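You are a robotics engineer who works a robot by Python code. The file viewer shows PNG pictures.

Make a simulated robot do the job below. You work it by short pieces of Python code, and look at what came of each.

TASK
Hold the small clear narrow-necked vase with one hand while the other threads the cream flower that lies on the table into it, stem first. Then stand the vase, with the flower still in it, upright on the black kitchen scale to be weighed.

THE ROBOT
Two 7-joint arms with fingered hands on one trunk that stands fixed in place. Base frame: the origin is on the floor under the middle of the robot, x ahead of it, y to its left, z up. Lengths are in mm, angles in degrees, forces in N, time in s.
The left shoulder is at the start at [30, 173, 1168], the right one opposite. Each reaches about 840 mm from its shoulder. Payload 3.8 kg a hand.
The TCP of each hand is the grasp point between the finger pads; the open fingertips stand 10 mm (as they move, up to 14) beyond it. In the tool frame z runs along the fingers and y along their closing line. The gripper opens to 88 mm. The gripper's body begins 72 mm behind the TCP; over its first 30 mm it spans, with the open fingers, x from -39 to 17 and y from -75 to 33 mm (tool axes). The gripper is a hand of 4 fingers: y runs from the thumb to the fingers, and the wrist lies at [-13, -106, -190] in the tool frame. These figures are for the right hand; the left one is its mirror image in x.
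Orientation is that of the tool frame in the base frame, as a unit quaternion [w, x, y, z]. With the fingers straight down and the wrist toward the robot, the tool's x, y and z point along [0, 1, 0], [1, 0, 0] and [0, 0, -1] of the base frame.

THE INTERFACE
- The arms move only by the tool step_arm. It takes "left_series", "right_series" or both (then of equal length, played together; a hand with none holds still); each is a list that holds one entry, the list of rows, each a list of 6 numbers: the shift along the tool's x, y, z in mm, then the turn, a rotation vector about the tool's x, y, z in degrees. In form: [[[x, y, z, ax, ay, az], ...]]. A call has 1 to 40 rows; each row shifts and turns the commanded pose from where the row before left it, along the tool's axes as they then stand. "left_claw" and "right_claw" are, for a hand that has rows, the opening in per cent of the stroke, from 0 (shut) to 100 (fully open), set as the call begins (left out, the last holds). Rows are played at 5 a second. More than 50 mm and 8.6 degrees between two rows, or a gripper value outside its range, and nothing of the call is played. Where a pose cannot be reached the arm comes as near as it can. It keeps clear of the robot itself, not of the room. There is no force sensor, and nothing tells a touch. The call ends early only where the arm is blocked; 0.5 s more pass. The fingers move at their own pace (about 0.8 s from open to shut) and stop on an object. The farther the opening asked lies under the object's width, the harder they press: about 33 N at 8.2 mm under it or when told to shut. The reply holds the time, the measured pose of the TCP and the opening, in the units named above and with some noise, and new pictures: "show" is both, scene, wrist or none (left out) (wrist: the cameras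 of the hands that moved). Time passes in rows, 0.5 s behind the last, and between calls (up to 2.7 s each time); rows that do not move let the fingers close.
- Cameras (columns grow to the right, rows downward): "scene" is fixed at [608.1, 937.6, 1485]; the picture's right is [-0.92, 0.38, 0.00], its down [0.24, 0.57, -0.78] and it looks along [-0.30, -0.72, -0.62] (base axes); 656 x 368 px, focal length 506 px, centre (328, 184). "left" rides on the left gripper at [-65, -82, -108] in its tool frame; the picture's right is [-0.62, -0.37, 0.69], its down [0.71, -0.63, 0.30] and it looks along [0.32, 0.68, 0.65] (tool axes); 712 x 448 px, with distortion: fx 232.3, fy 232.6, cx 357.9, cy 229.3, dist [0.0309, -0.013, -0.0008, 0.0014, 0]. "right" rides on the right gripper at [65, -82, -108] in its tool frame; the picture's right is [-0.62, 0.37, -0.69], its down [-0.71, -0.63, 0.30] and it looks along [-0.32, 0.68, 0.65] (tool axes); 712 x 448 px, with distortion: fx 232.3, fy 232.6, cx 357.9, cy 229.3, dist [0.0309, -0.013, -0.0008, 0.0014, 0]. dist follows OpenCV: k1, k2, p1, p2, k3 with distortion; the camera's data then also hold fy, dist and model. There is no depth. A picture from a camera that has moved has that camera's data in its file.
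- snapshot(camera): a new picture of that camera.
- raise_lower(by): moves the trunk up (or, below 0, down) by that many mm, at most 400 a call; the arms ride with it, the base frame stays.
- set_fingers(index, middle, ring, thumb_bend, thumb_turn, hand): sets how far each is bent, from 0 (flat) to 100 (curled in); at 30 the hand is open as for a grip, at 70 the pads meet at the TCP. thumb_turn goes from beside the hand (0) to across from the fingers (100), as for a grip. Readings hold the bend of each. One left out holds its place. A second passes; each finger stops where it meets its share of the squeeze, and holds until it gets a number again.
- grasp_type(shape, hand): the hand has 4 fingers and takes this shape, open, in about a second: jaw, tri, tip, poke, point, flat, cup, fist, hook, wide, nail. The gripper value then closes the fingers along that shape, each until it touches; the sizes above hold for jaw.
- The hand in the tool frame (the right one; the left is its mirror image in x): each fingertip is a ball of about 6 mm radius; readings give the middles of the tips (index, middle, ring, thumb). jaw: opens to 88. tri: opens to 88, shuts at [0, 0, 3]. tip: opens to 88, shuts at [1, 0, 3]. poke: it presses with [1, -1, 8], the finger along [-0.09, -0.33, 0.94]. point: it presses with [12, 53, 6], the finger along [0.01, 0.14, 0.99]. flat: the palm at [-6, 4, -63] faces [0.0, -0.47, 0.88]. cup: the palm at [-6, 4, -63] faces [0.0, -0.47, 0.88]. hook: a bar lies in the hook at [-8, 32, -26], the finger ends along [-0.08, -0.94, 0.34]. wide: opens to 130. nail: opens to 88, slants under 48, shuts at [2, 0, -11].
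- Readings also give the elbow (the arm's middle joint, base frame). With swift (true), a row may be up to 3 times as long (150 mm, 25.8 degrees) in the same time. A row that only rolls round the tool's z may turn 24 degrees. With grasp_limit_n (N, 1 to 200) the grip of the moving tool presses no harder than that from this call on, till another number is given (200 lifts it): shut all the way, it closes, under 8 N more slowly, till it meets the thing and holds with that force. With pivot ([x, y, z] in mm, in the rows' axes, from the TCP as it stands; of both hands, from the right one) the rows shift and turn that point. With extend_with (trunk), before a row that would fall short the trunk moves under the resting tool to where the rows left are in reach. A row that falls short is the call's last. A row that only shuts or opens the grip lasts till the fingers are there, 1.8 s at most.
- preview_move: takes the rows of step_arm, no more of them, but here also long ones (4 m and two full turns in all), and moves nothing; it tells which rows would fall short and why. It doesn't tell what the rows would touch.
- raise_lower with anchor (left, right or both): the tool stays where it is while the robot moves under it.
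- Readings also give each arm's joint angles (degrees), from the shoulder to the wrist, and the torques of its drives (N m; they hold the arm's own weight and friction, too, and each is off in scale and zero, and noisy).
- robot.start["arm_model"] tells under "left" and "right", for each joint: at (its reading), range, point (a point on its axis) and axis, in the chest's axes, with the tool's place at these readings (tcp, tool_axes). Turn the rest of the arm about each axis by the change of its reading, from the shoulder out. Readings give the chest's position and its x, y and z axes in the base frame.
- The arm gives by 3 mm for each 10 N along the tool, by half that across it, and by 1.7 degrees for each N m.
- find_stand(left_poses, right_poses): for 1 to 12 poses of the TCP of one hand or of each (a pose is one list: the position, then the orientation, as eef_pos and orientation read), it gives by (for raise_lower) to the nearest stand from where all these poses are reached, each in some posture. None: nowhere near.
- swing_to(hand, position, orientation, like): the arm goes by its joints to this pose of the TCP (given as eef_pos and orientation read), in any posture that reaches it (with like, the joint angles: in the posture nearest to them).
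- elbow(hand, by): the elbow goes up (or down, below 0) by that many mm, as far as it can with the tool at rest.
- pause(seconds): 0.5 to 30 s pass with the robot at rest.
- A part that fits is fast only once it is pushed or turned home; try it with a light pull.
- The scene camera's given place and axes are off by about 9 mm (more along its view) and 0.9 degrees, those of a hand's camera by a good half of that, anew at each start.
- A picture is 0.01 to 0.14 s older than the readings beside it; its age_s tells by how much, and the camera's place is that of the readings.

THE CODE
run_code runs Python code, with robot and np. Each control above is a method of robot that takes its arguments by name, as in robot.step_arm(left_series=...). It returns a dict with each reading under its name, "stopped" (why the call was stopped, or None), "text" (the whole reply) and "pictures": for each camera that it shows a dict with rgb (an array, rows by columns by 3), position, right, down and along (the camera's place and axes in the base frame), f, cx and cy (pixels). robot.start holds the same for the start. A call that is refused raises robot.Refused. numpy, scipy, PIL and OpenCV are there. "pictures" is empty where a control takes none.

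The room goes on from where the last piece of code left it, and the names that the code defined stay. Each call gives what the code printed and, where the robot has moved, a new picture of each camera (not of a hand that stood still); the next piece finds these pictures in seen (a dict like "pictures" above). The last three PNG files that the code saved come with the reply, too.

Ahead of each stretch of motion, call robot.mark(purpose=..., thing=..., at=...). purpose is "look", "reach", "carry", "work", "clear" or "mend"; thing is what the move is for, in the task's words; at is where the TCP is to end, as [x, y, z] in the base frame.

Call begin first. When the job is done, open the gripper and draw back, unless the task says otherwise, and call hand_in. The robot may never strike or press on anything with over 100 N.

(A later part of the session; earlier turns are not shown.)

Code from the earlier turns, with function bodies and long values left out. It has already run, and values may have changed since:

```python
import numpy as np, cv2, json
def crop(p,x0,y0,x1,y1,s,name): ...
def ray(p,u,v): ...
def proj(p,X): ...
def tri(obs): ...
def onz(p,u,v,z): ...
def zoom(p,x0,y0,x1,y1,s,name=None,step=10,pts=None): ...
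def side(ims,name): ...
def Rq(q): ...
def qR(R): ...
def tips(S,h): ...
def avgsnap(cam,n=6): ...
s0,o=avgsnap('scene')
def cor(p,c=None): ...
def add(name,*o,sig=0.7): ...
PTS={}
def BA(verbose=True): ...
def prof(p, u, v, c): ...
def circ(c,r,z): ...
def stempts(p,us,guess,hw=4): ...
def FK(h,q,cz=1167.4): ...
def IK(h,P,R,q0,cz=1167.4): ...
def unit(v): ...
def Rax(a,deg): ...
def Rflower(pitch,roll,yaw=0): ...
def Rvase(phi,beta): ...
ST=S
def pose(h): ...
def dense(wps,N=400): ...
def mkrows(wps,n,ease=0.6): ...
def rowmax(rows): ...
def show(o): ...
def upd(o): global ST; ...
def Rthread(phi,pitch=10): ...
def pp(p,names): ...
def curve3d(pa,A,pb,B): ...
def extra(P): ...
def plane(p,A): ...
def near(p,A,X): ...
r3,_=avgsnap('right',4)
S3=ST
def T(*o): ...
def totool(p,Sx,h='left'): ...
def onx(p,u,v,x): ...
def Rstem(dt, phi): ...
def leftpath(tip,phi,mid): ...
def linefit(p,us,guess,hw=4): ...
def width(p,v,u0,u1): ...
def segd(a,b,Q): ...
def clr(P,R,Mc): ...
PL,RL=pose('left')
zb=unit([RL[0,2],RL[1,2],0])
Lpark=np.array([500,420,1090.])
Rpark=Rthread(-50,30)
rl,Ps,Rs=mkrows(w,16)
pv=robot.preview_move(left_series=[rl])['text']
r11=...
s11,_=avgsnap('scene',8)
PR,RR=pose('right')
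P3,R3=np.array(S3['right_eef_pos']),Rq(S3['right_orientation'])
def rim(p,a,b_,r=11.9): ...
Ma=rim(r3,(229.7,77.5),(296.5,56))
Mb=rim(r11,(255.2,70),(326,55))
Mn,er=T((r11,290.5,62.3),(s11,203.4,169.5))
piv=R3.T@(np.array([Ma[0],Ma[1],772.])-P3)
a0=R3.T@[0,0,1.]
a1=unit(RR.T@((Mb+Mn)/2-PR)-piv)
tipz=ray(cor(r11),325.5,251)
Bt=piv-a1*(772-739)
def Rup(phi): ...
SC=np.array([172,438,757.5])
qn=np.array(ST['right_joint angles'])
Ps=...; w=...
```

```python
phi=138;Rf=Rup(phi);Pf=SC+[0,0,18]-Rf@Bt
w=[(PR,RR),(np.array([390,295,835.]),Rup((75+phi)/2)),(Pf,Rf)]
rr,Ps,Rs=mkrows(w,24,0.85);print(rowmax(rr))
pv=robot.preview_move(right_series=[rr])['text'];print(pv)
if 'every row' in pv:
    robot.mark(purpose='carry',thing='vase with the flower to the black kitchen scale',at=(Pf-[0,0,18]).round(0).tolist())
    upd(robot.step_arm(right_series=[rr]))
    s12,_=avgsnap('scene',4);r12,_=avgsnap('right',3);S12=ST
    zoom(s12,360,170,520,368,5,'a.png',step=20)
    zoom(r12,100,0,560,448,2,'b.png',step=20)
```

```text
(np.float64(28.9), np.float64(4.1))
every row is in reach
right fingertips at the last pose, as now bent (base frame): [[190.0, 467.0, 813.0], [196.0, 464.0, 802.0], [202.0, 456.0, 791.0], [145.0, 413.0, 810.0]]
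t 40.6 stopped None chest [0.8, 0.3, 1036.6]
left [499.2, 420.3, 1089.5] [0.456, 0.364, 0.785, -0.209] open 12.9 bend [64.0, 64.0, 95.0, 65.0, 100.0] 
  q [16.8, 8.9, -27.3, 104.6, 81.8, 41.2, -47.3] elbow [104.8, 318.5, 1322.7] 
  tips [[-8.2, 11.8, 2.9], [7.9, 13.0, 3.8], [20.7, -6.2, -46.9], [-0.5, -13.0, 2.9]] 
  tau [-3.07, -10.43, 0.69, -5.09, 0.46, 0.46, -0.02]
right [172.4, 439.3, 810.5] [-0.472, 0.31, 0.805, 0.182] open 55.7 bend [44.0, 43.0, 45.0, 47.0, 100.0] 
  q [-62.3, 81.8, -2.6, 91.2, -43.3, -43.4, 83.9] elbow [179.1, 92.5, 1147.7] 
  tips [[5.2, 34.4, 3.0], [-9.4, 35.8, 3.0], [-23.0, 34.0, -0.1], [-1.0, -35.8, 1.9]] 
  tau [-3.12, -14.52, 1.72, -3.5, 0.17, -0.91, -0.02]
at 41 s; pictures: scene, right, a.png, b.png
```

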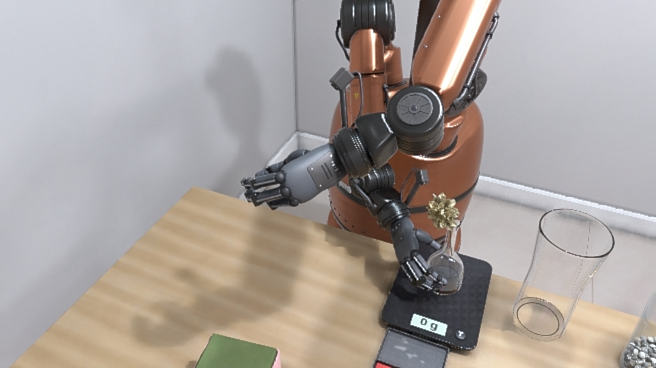

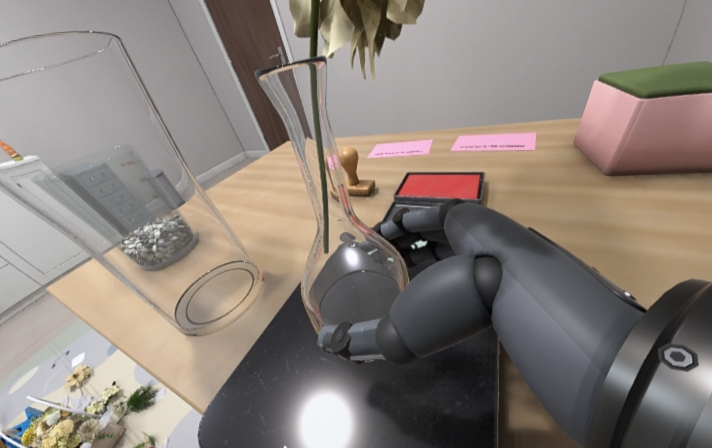

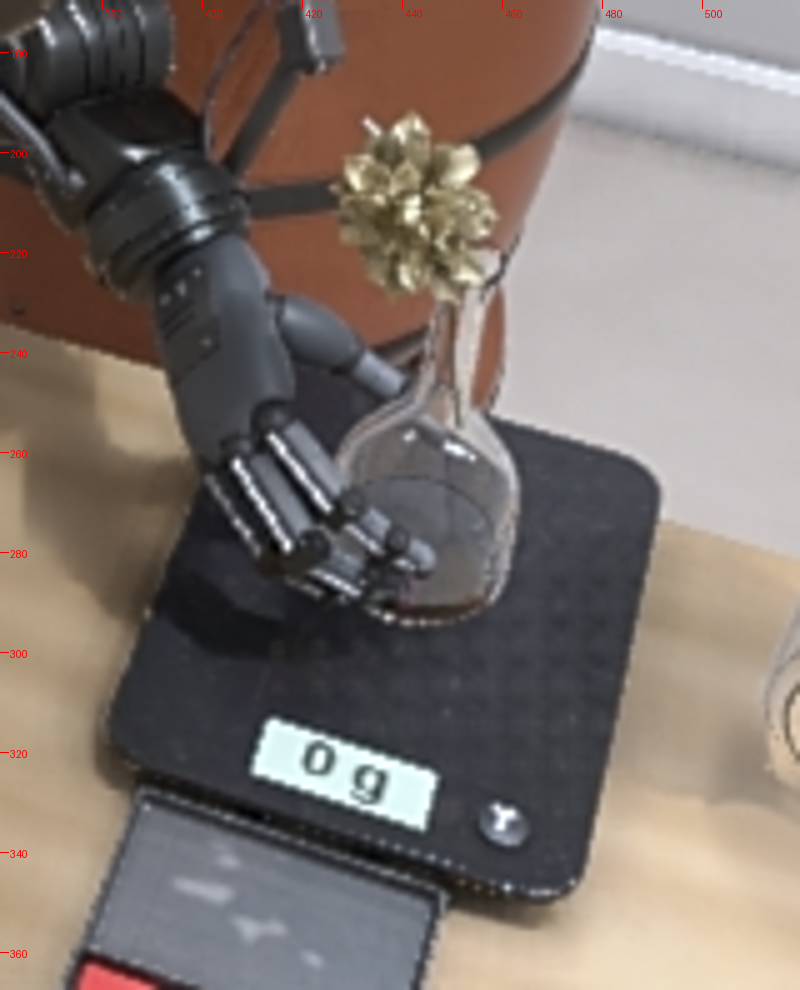

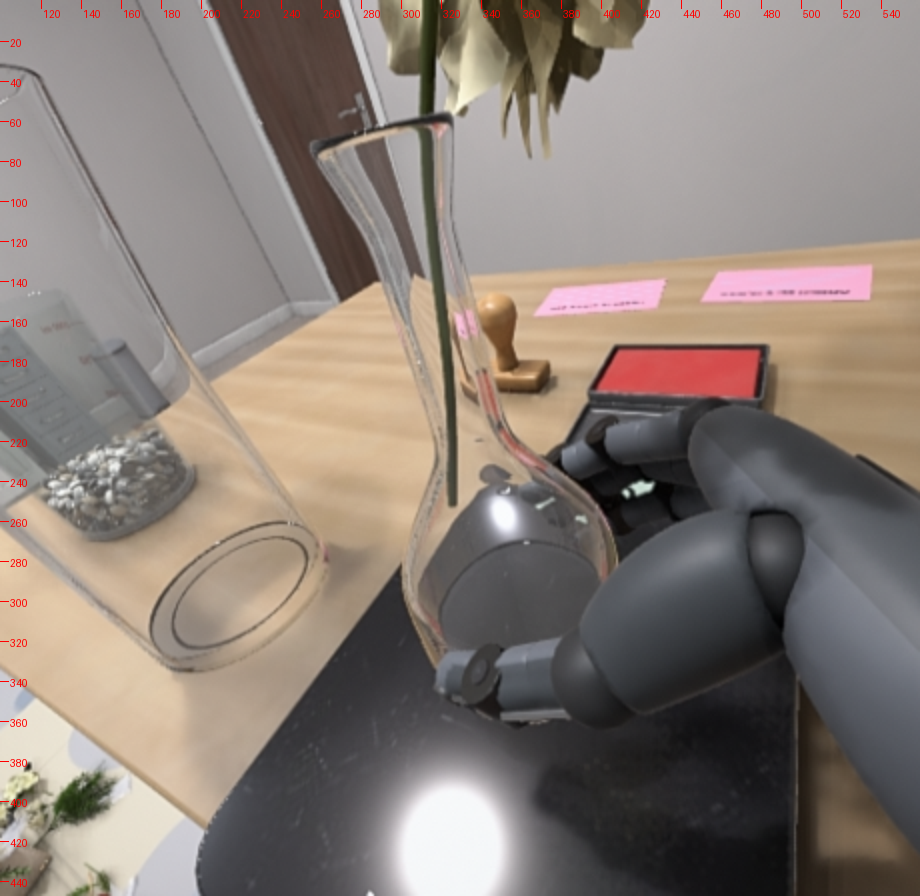

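```python
def edge(p,vs,guess,hw=5):
    out=[]
    for v in vs:
        u0=int(round(np.interp(v,*guess)));g=p['rgb'][v,u0-hw:u0+hw+1].mean(1);dg=np.abs(np.diff(g));k=dg.argmax();k0,k1=max(k-1,0),min(k+2,len(dg))
        out.append((u0-hw+0.5+(dg[k0:k1]*np.arange(k0,k1)).sum()/dg[k0:k1].sum(),v))
    return np.array(out)
er_=edge(r12,range(300,400,12),([282,410],[299,205]));es_=edge(s0,range(280,340,6),([268,343],[491,476]))
print(er_.round(1).T,es_.round(1).T)
cf=np.polyfit(es_[:,1],es_[:,0],1);n_,k_=plane(s0,[(np.polyval(cf,280),280),(np.polyval(cf,335),335)])
for uv in er_[::2]:
    o2,d2=ray(cor(r12),*uv);print((o2+d2*(k_-n_@o2)/(n_@d2)).round(1))
print('red corner',proj(cor(r12),PTS['red']))
PR,RR=pose('right');Mb=rim(r12,(255,72),(325.5,56.5));a2=unit(RR.T@(Mb-PR)-piv);print('axis',(RR@a2).round(3),(RR.T@(Mb-PR)).round(1),'base',(PR+RR@Bt).round(1))
Bc=PR+RR@Bt
pts=np.vstack([circ(Bc,32,Bc[2]),circ(Bc,34,Bc[2]+30),circ(Bc,12,Bc[2]+150)])
zoom(s12,410,205,480,305,9,'a.png',pts=proj(cor(s12),pts))
zoom(r12,240,40,440,130,6,'b.png',pts=proj(cor(r12),pts))
```

```text
[[286.3 277.3 268.2 259.3 250.3 241.3 232.4 223.4 214.6]
 [300.  312.  324.  336.  348.  360.  372.  384.  396. ]] [[489.4 488.3 487.2 486.  484.7 483.4 482.3 481.1 479.7 478.3]
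 [280.  286.  292.  298.  304.  310.  316.  322.  328.  334. ]]
[110.9 498.6 756.9]
[ 93.4 480.9 757.1]
[ 78.5 465.8 757.2]
[ 65.6 452.8 757.3]
[ 54.3 441.3 757.3]
red corner [[475.60179642 200.25448624]]
axis [ 0.004 -0.022  1.   ] [ 98.6  -0.2 -58. ] base [173.6 440.1 775.6]
at 41 s; pictures: a.png, b.png
```

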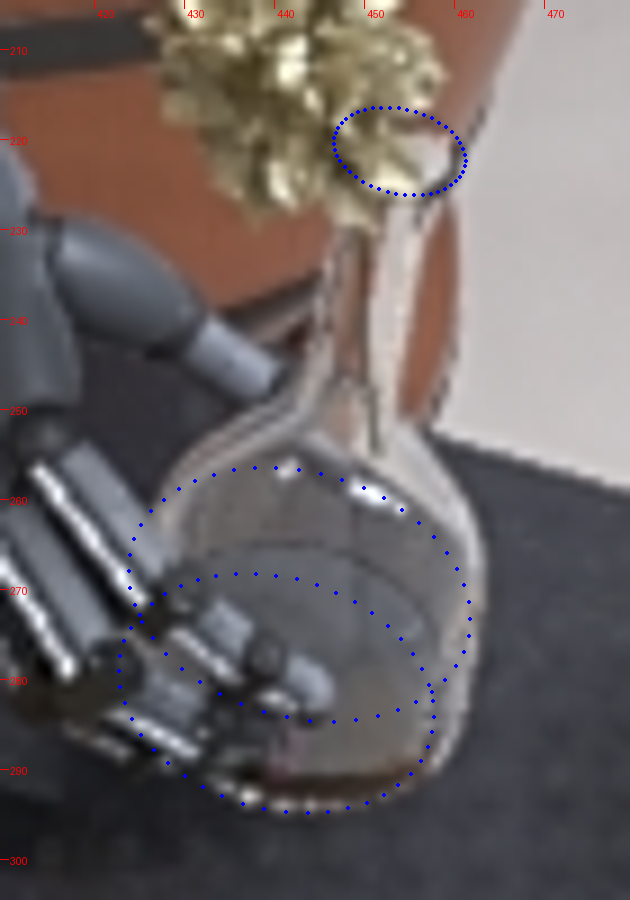

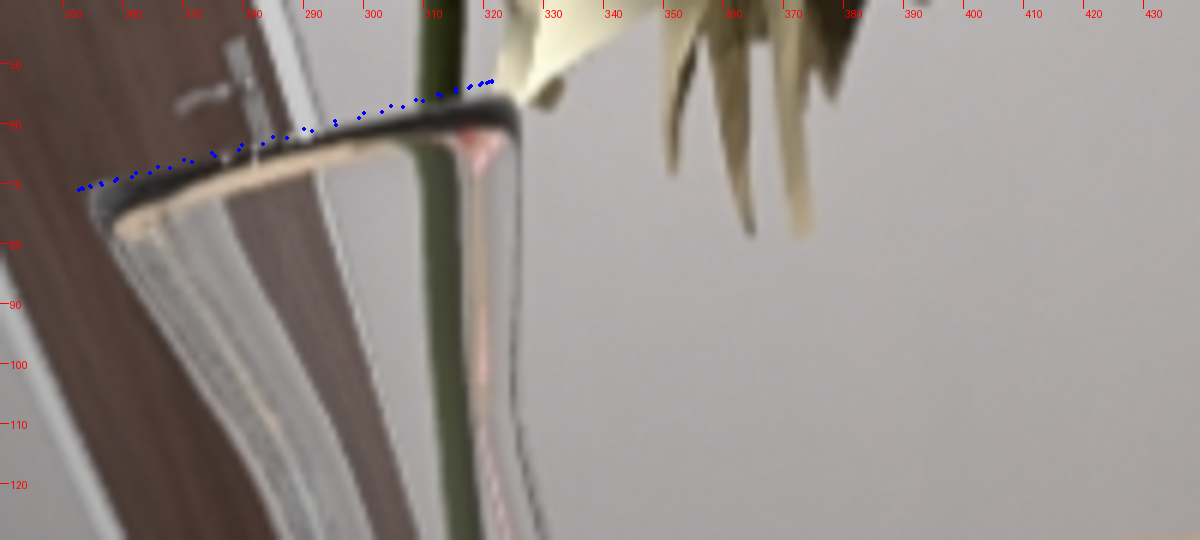

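```python
Rc=Rax([1,0,0],-0.9)@RR
Pd=np.array([Bc[0],Bc[1],757.4])-Rc@Bt
rr,_,_=mkrows([(PR,RR),(Pd,Rc)],7,1.0)
robot.mark(purpose='carry',thing='stand the vase on the black kitchen scale',at=Pd.round(0).tolist())
upd(robot.step_arm(right_series=[rr]));print(Pd)
s13,_=avgsnap('scene',3);r13,_=avgsnap('right',3);S13=ST
zoom(s13,370,190,500,355,6,'a.png',step=20)
side([zoom(r12,240,40,430,380,3,step=20),zoom(r13,240,40,430,380,3,step=20)],'b.png')
```

```text
t 42.4 stopped None chest [0.7, 0.3, 1036.6]
left [499.0, 420.3, 1089.6] [0.456, 0.364, 0.785, -0.209] open 12.9 bend [64.0, 64.0, 95.0, 65.0, 100.0] 
  q [16.8, 8.9, -27.3, 104.6, 81.8, 41.2, -47.3] elbow [104.8, 318.5, 1322.7] 
  tips [[-8.2, 11.8, 2.9], [7.9, 13.0, 3.8], [20.7, -6.2, -46.9], [-0.5, -13.0, 2.9]] 
  tau [-2.78, -10.83, 0.42, -4.65, 0.44, 0.43, -0.03]
right [170.6, 439.4, 793.8] [-0.47, 0.313, 0.806, 0.175] open 56.1 bend [44.0, 43.0, 45.0, 46.0, 99.0] 
  q [-61.9, 84.0, -2.4, 89.6, -43.4, -43.0, 83.5] elbow [184.2, 92.9, 1132.8] 
  tips [[5.2, 34.4, 3.0], [-9.4, 35.8, 3.0], [-23.0, 34.0, -0.1], [-0.5, -36.0, 2.0]] 
  tau [-2.87, -13.5, 1.64, -2.44, 0.11, -0.68, -0.05]
[172.4        439.84785029 792.28028373]
at 42 s; pictures: scene, right, a.png, b.png
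```

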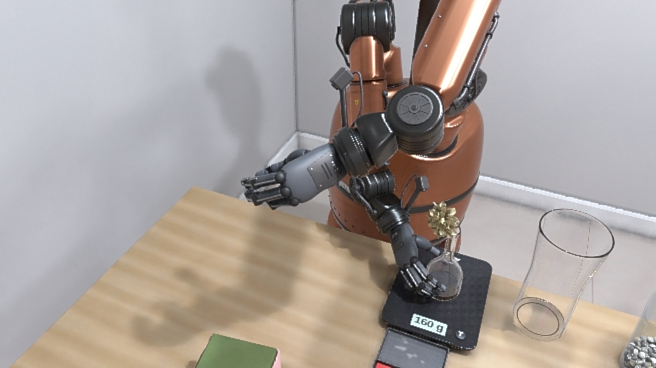

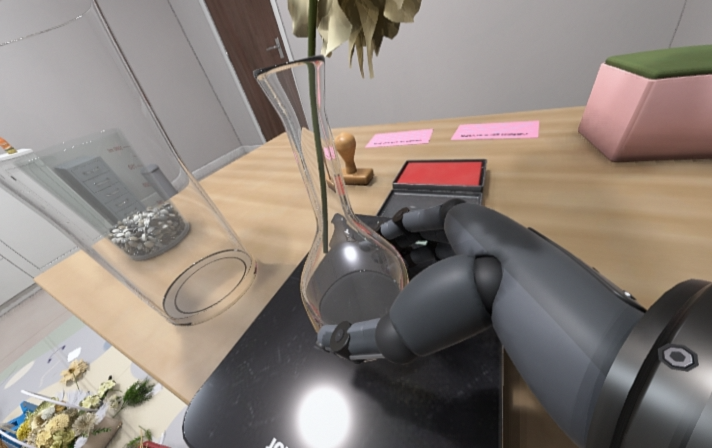

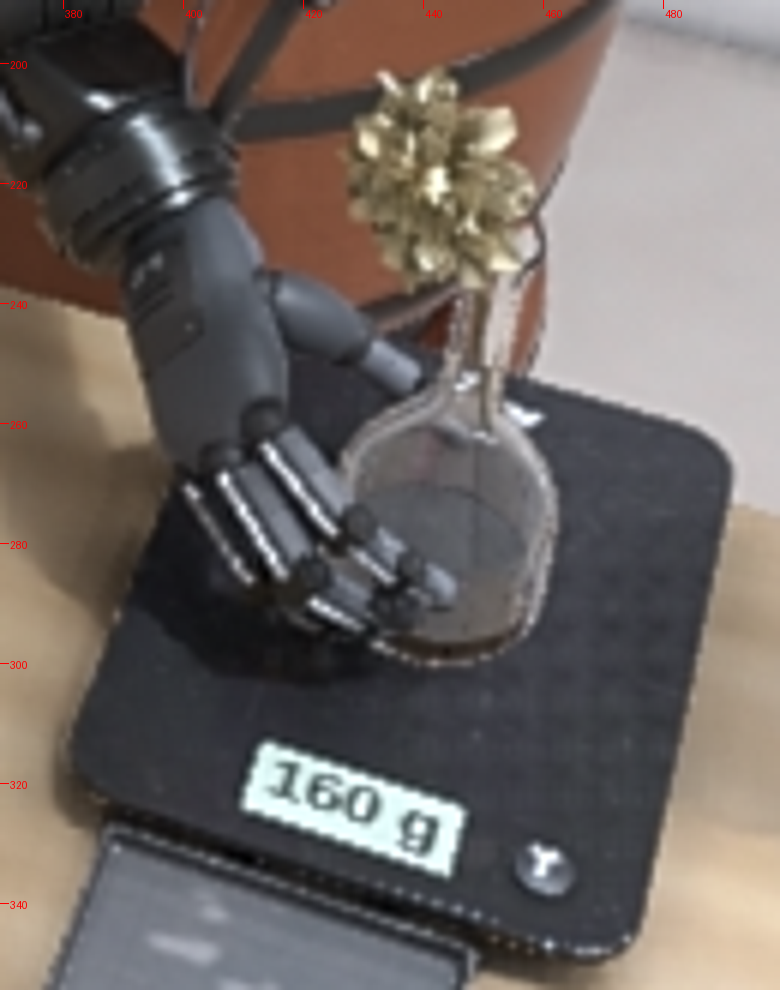

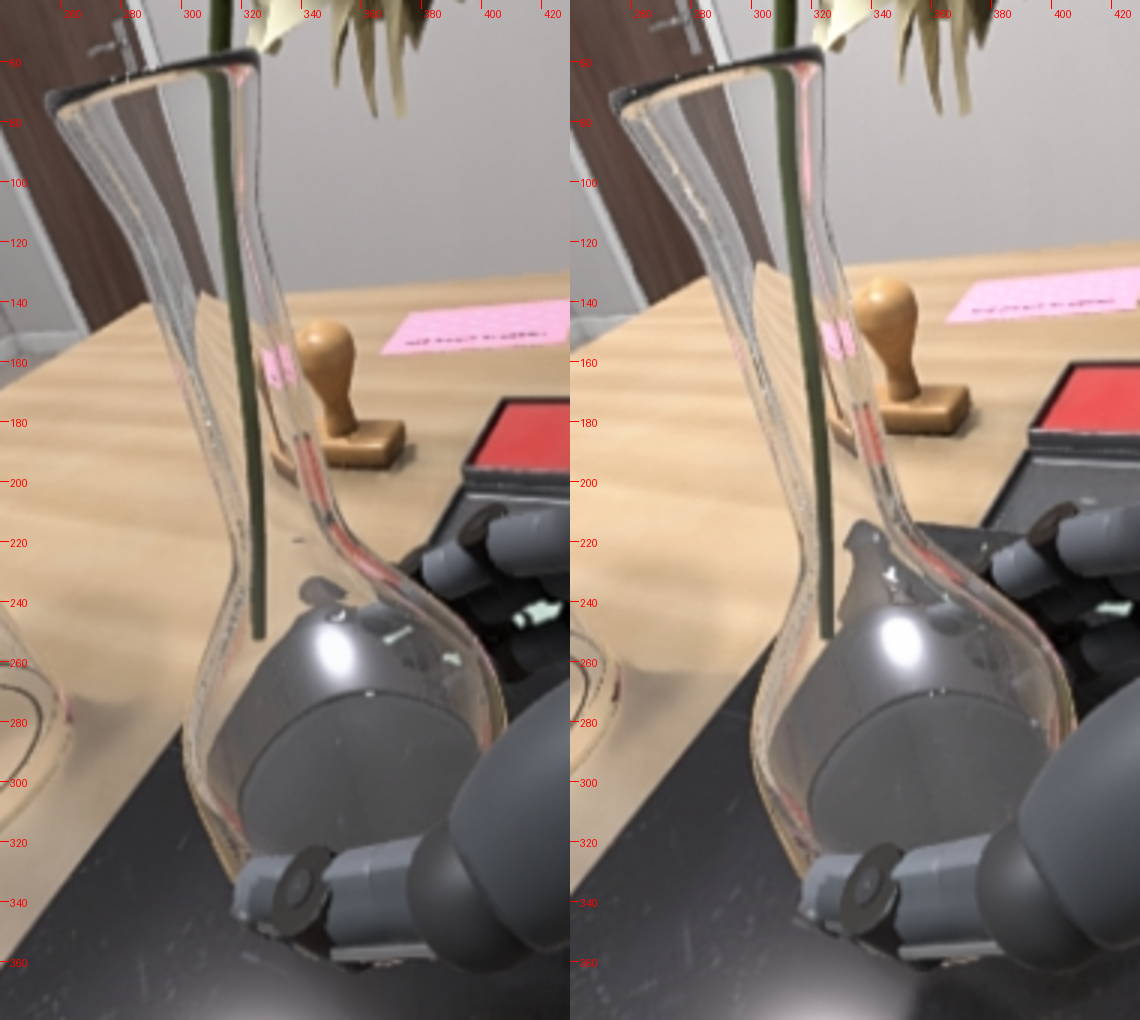

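```python
PR,RR=pose('right');hb=-unit([RR[0,2],RR[1,2],0])
Pe=PR+150*hb+[0,0,75]
rr,Ps,_=mkrows([(PR,RR),(PR+55*hb+[0,0,10],RR),(Pe,RR)],11,0.9);print(Ps.round(0))
rr=[[0,0,0,0,0,0]]*3+rr
pv=robot.preview_move(right_series=[rr])['text'];print(pv)
if 'every row' in pv:
    robot.mark(purpose='clear',thing='vase with the flower on the scale',at=Pe.round(0).tolist())
    upd(robot.step_arm(right_series=[rr],right_claw=100))
    s14,_=avgsnap('scene',4);r14,_=avgsnap('right',3)
    zoom(s14,370,190,500,355,6,'a.png',step=20)
    zoom(r14,60,60,460,400,3,'b.png',step=20)
```

```text
[[171. 439. 794.]
 [174. 436. 794.]
 [182. 429. 795.]
 [194. 418. 798.]
 [208. 406. 803.]
 [224. 392. 809.]
 [239. 379. 819.]
 [253. 366. 832.]
 [265. 355. 845.]
 [274. 347. 857.]
 [280. 342. 865.]
 [283. 340. 869.]]
every row is in reach
right fingertips at the last pose, as now bent (base frame): [[302.0, 368.0, 870.0], [308.0, 365.0, 858.0], [314.0, 357.0, 847.0], [257.0, 314.0, 867.0]]
t 46.4 stopped None chest [0.8, 0.2, 1037.1]
left [499.1, 420.1, 1089.6] [0.456, 0.364, 0.785, -0.209] open 12.9 bend [64.0, 64.0, 95.0, 65.0, 100.0] 
  q [16.8, 8.9, -27.3, 104.6, 81.9, 41.2, -47.4] elbow [104.8, 318.5, 1322.7] 
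  tips [[-8.2, 11.8, 2.9], [7.9, 13.0, 3.8], [20.7, -6.2, -46.9], [-0.5, -13.0, 2.9]] 
  tau [-3.32, -11.02, 0.3, -5.02, 0.5, 0.41, -0.05]
right [283.8, 340.0, 867.4] [-0.47, 0.315, 0.806, 0.175] open 87.1 bend [30.0, 30.0, 30.0, 30.0, 97.0] 
  q [-49.2, 67.8, -9.8, 99.7, -67.2, -47.9, 96.3] elbow [239.2, 15.9, 1203.3] 
  tips [[5.3, 49.3, 2.8], [-9.1, 50.7, 2.7], [-23.1, 51.6, 0.0], [0.7, -51.1, 1.9]] 
  tau [-4.33, -12.24, 1.36, -3.12, 0.13, -0.63, -0.01]
at 46 s; pictures: scene, right, a.png, b.png
```

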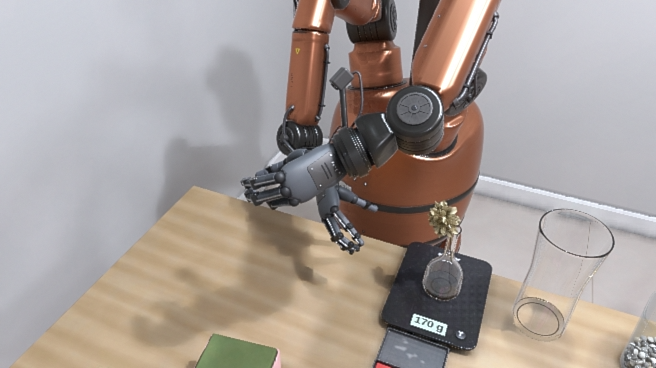

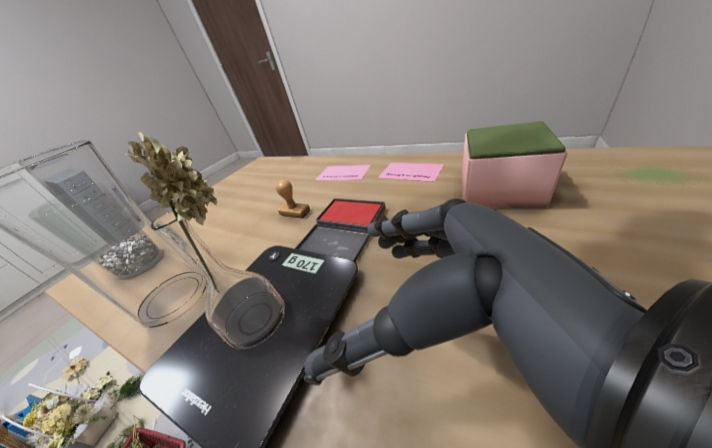

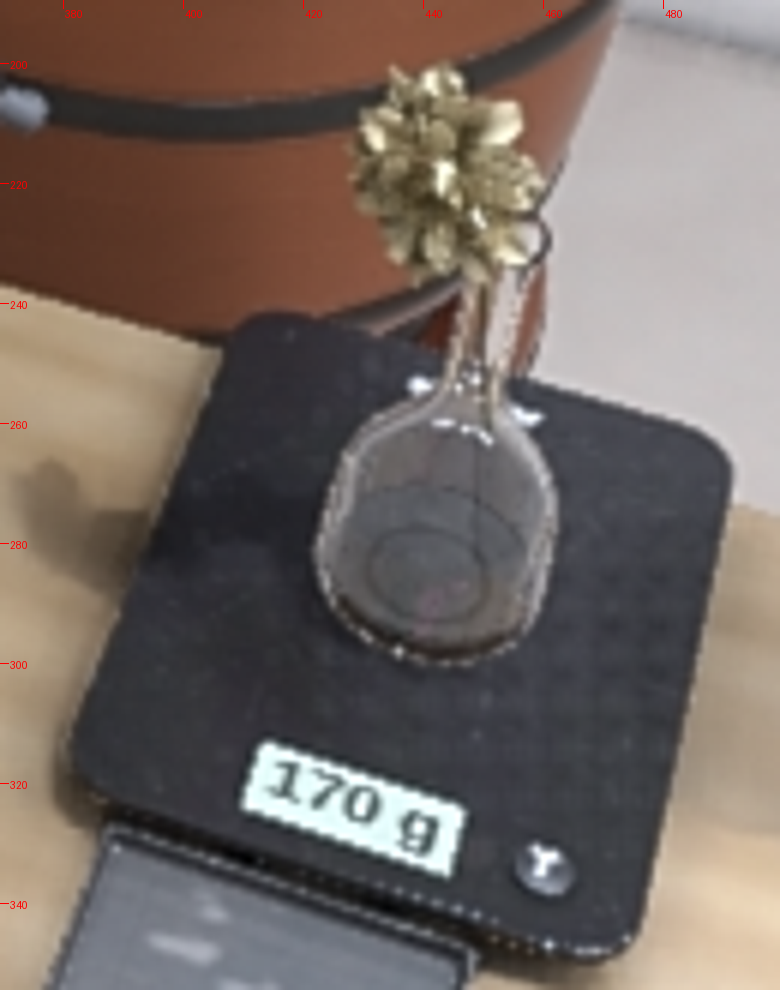

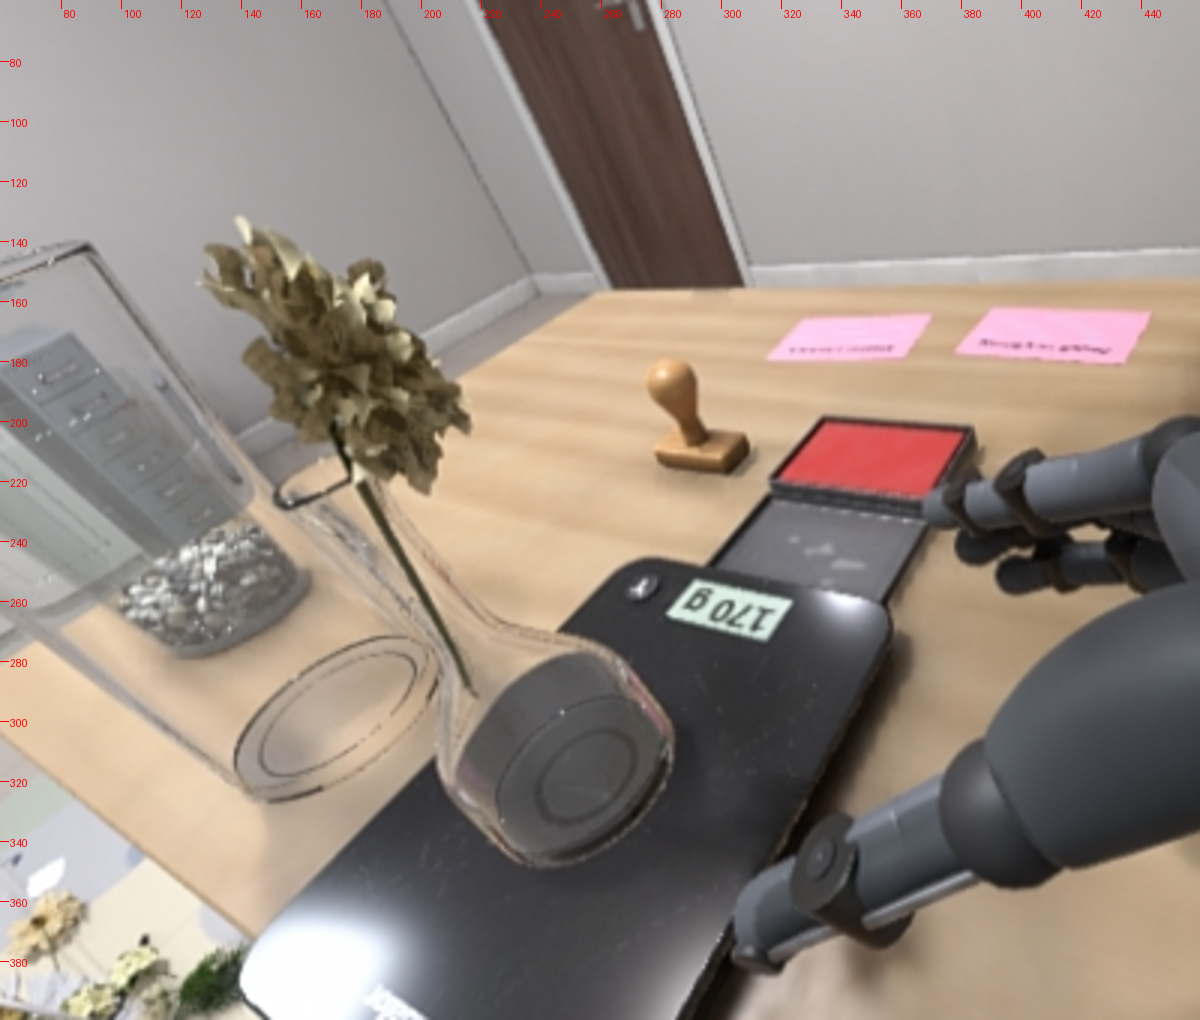

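```python
robot.mark(purpose='clear',thing='left hand, empty',at=[499,420,1090])
upd(robot.step_arm(left_series=[[[0,0,0,0,0,0]]],left_claw=100))
s15,_=avgsnap('scene',3)
side([zoom(s0,340,180,656,368,3,step=40),zoom(s15,340,180,656,368,3,step=40)],'a.png')
```

```text
t 51.6 stopped None chest [0.7, 0.2, 1037.1]
left [499.1, 420.2, 1089.6] [0.456, 0.364, 0.785, -0.209] open 81.6 bend [31.0, 30.0, 95.0, 34.0, 98.0] 
  q [16.8, 8.9, -27.3, 104.6, 81.9, 41.2, -47.4] elbow [104.8, 318.5, 1322.7] 
  tips [[-8.6, 48.0, 2.9], [7.5, 50.1, 3.2], [20.7, -6.2, -46.9], [0.0, -50.3, 1.3]] 
  tau [-3.04, -10.61, 0.58, -5.36, 0.51, 0.4, -0.1]
right [283.5, 340.3, 867.1] [-0.471, 0.314, 0.806, 0.175] open 87.1 bend [30.0, 30.0, 30.0, 30.0, 97.0] 
  q [-49.2, 67.8, -9.7, 99.7, -67.2, -47.9, 96.2] elbow [239.2, 15.9, 1203.3] 
  tips [[5.3, 49.3, 2.8], [-9.1, 50.7, 2.7], [-23.1, 51.6, 0.0], [0.7, -51.1, 1.9]] 
  tau [-4.03, -12.91, 1.22, -2.8, 0.21, -0.61, -0.05]
at 52 s; pictures: scene, left, a.png
```

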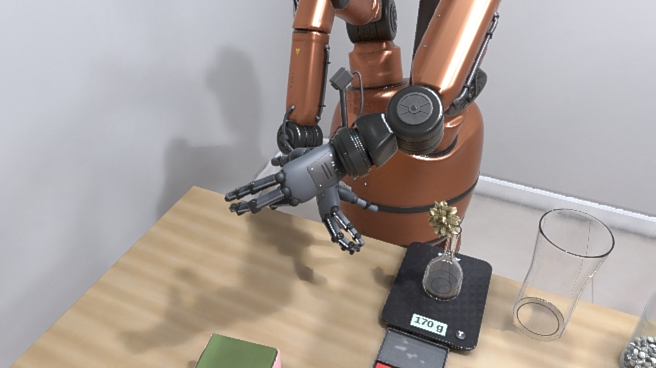

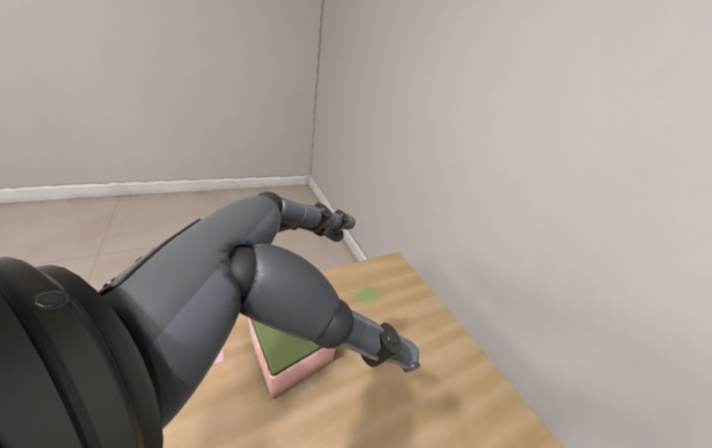

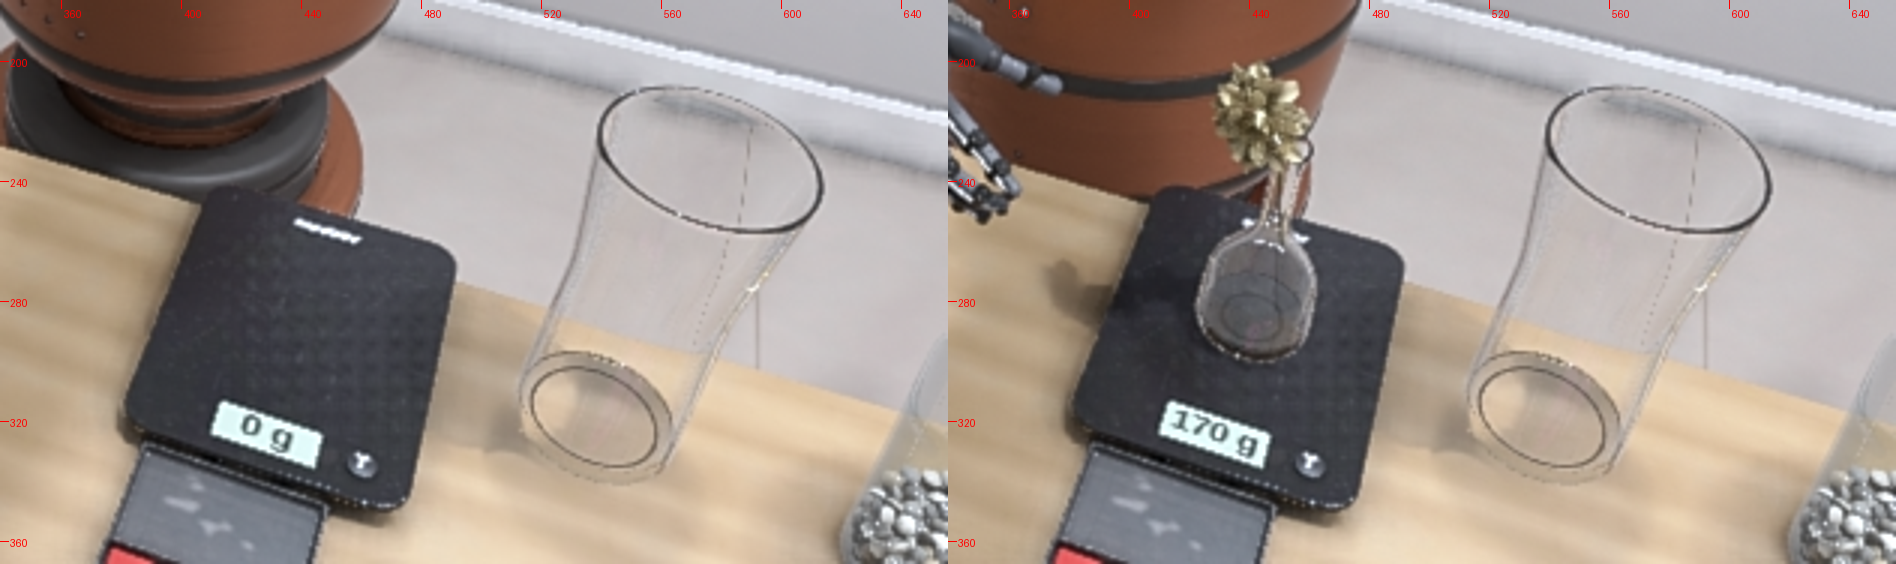

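Request:
hand_in()

```text
Handed in.
```

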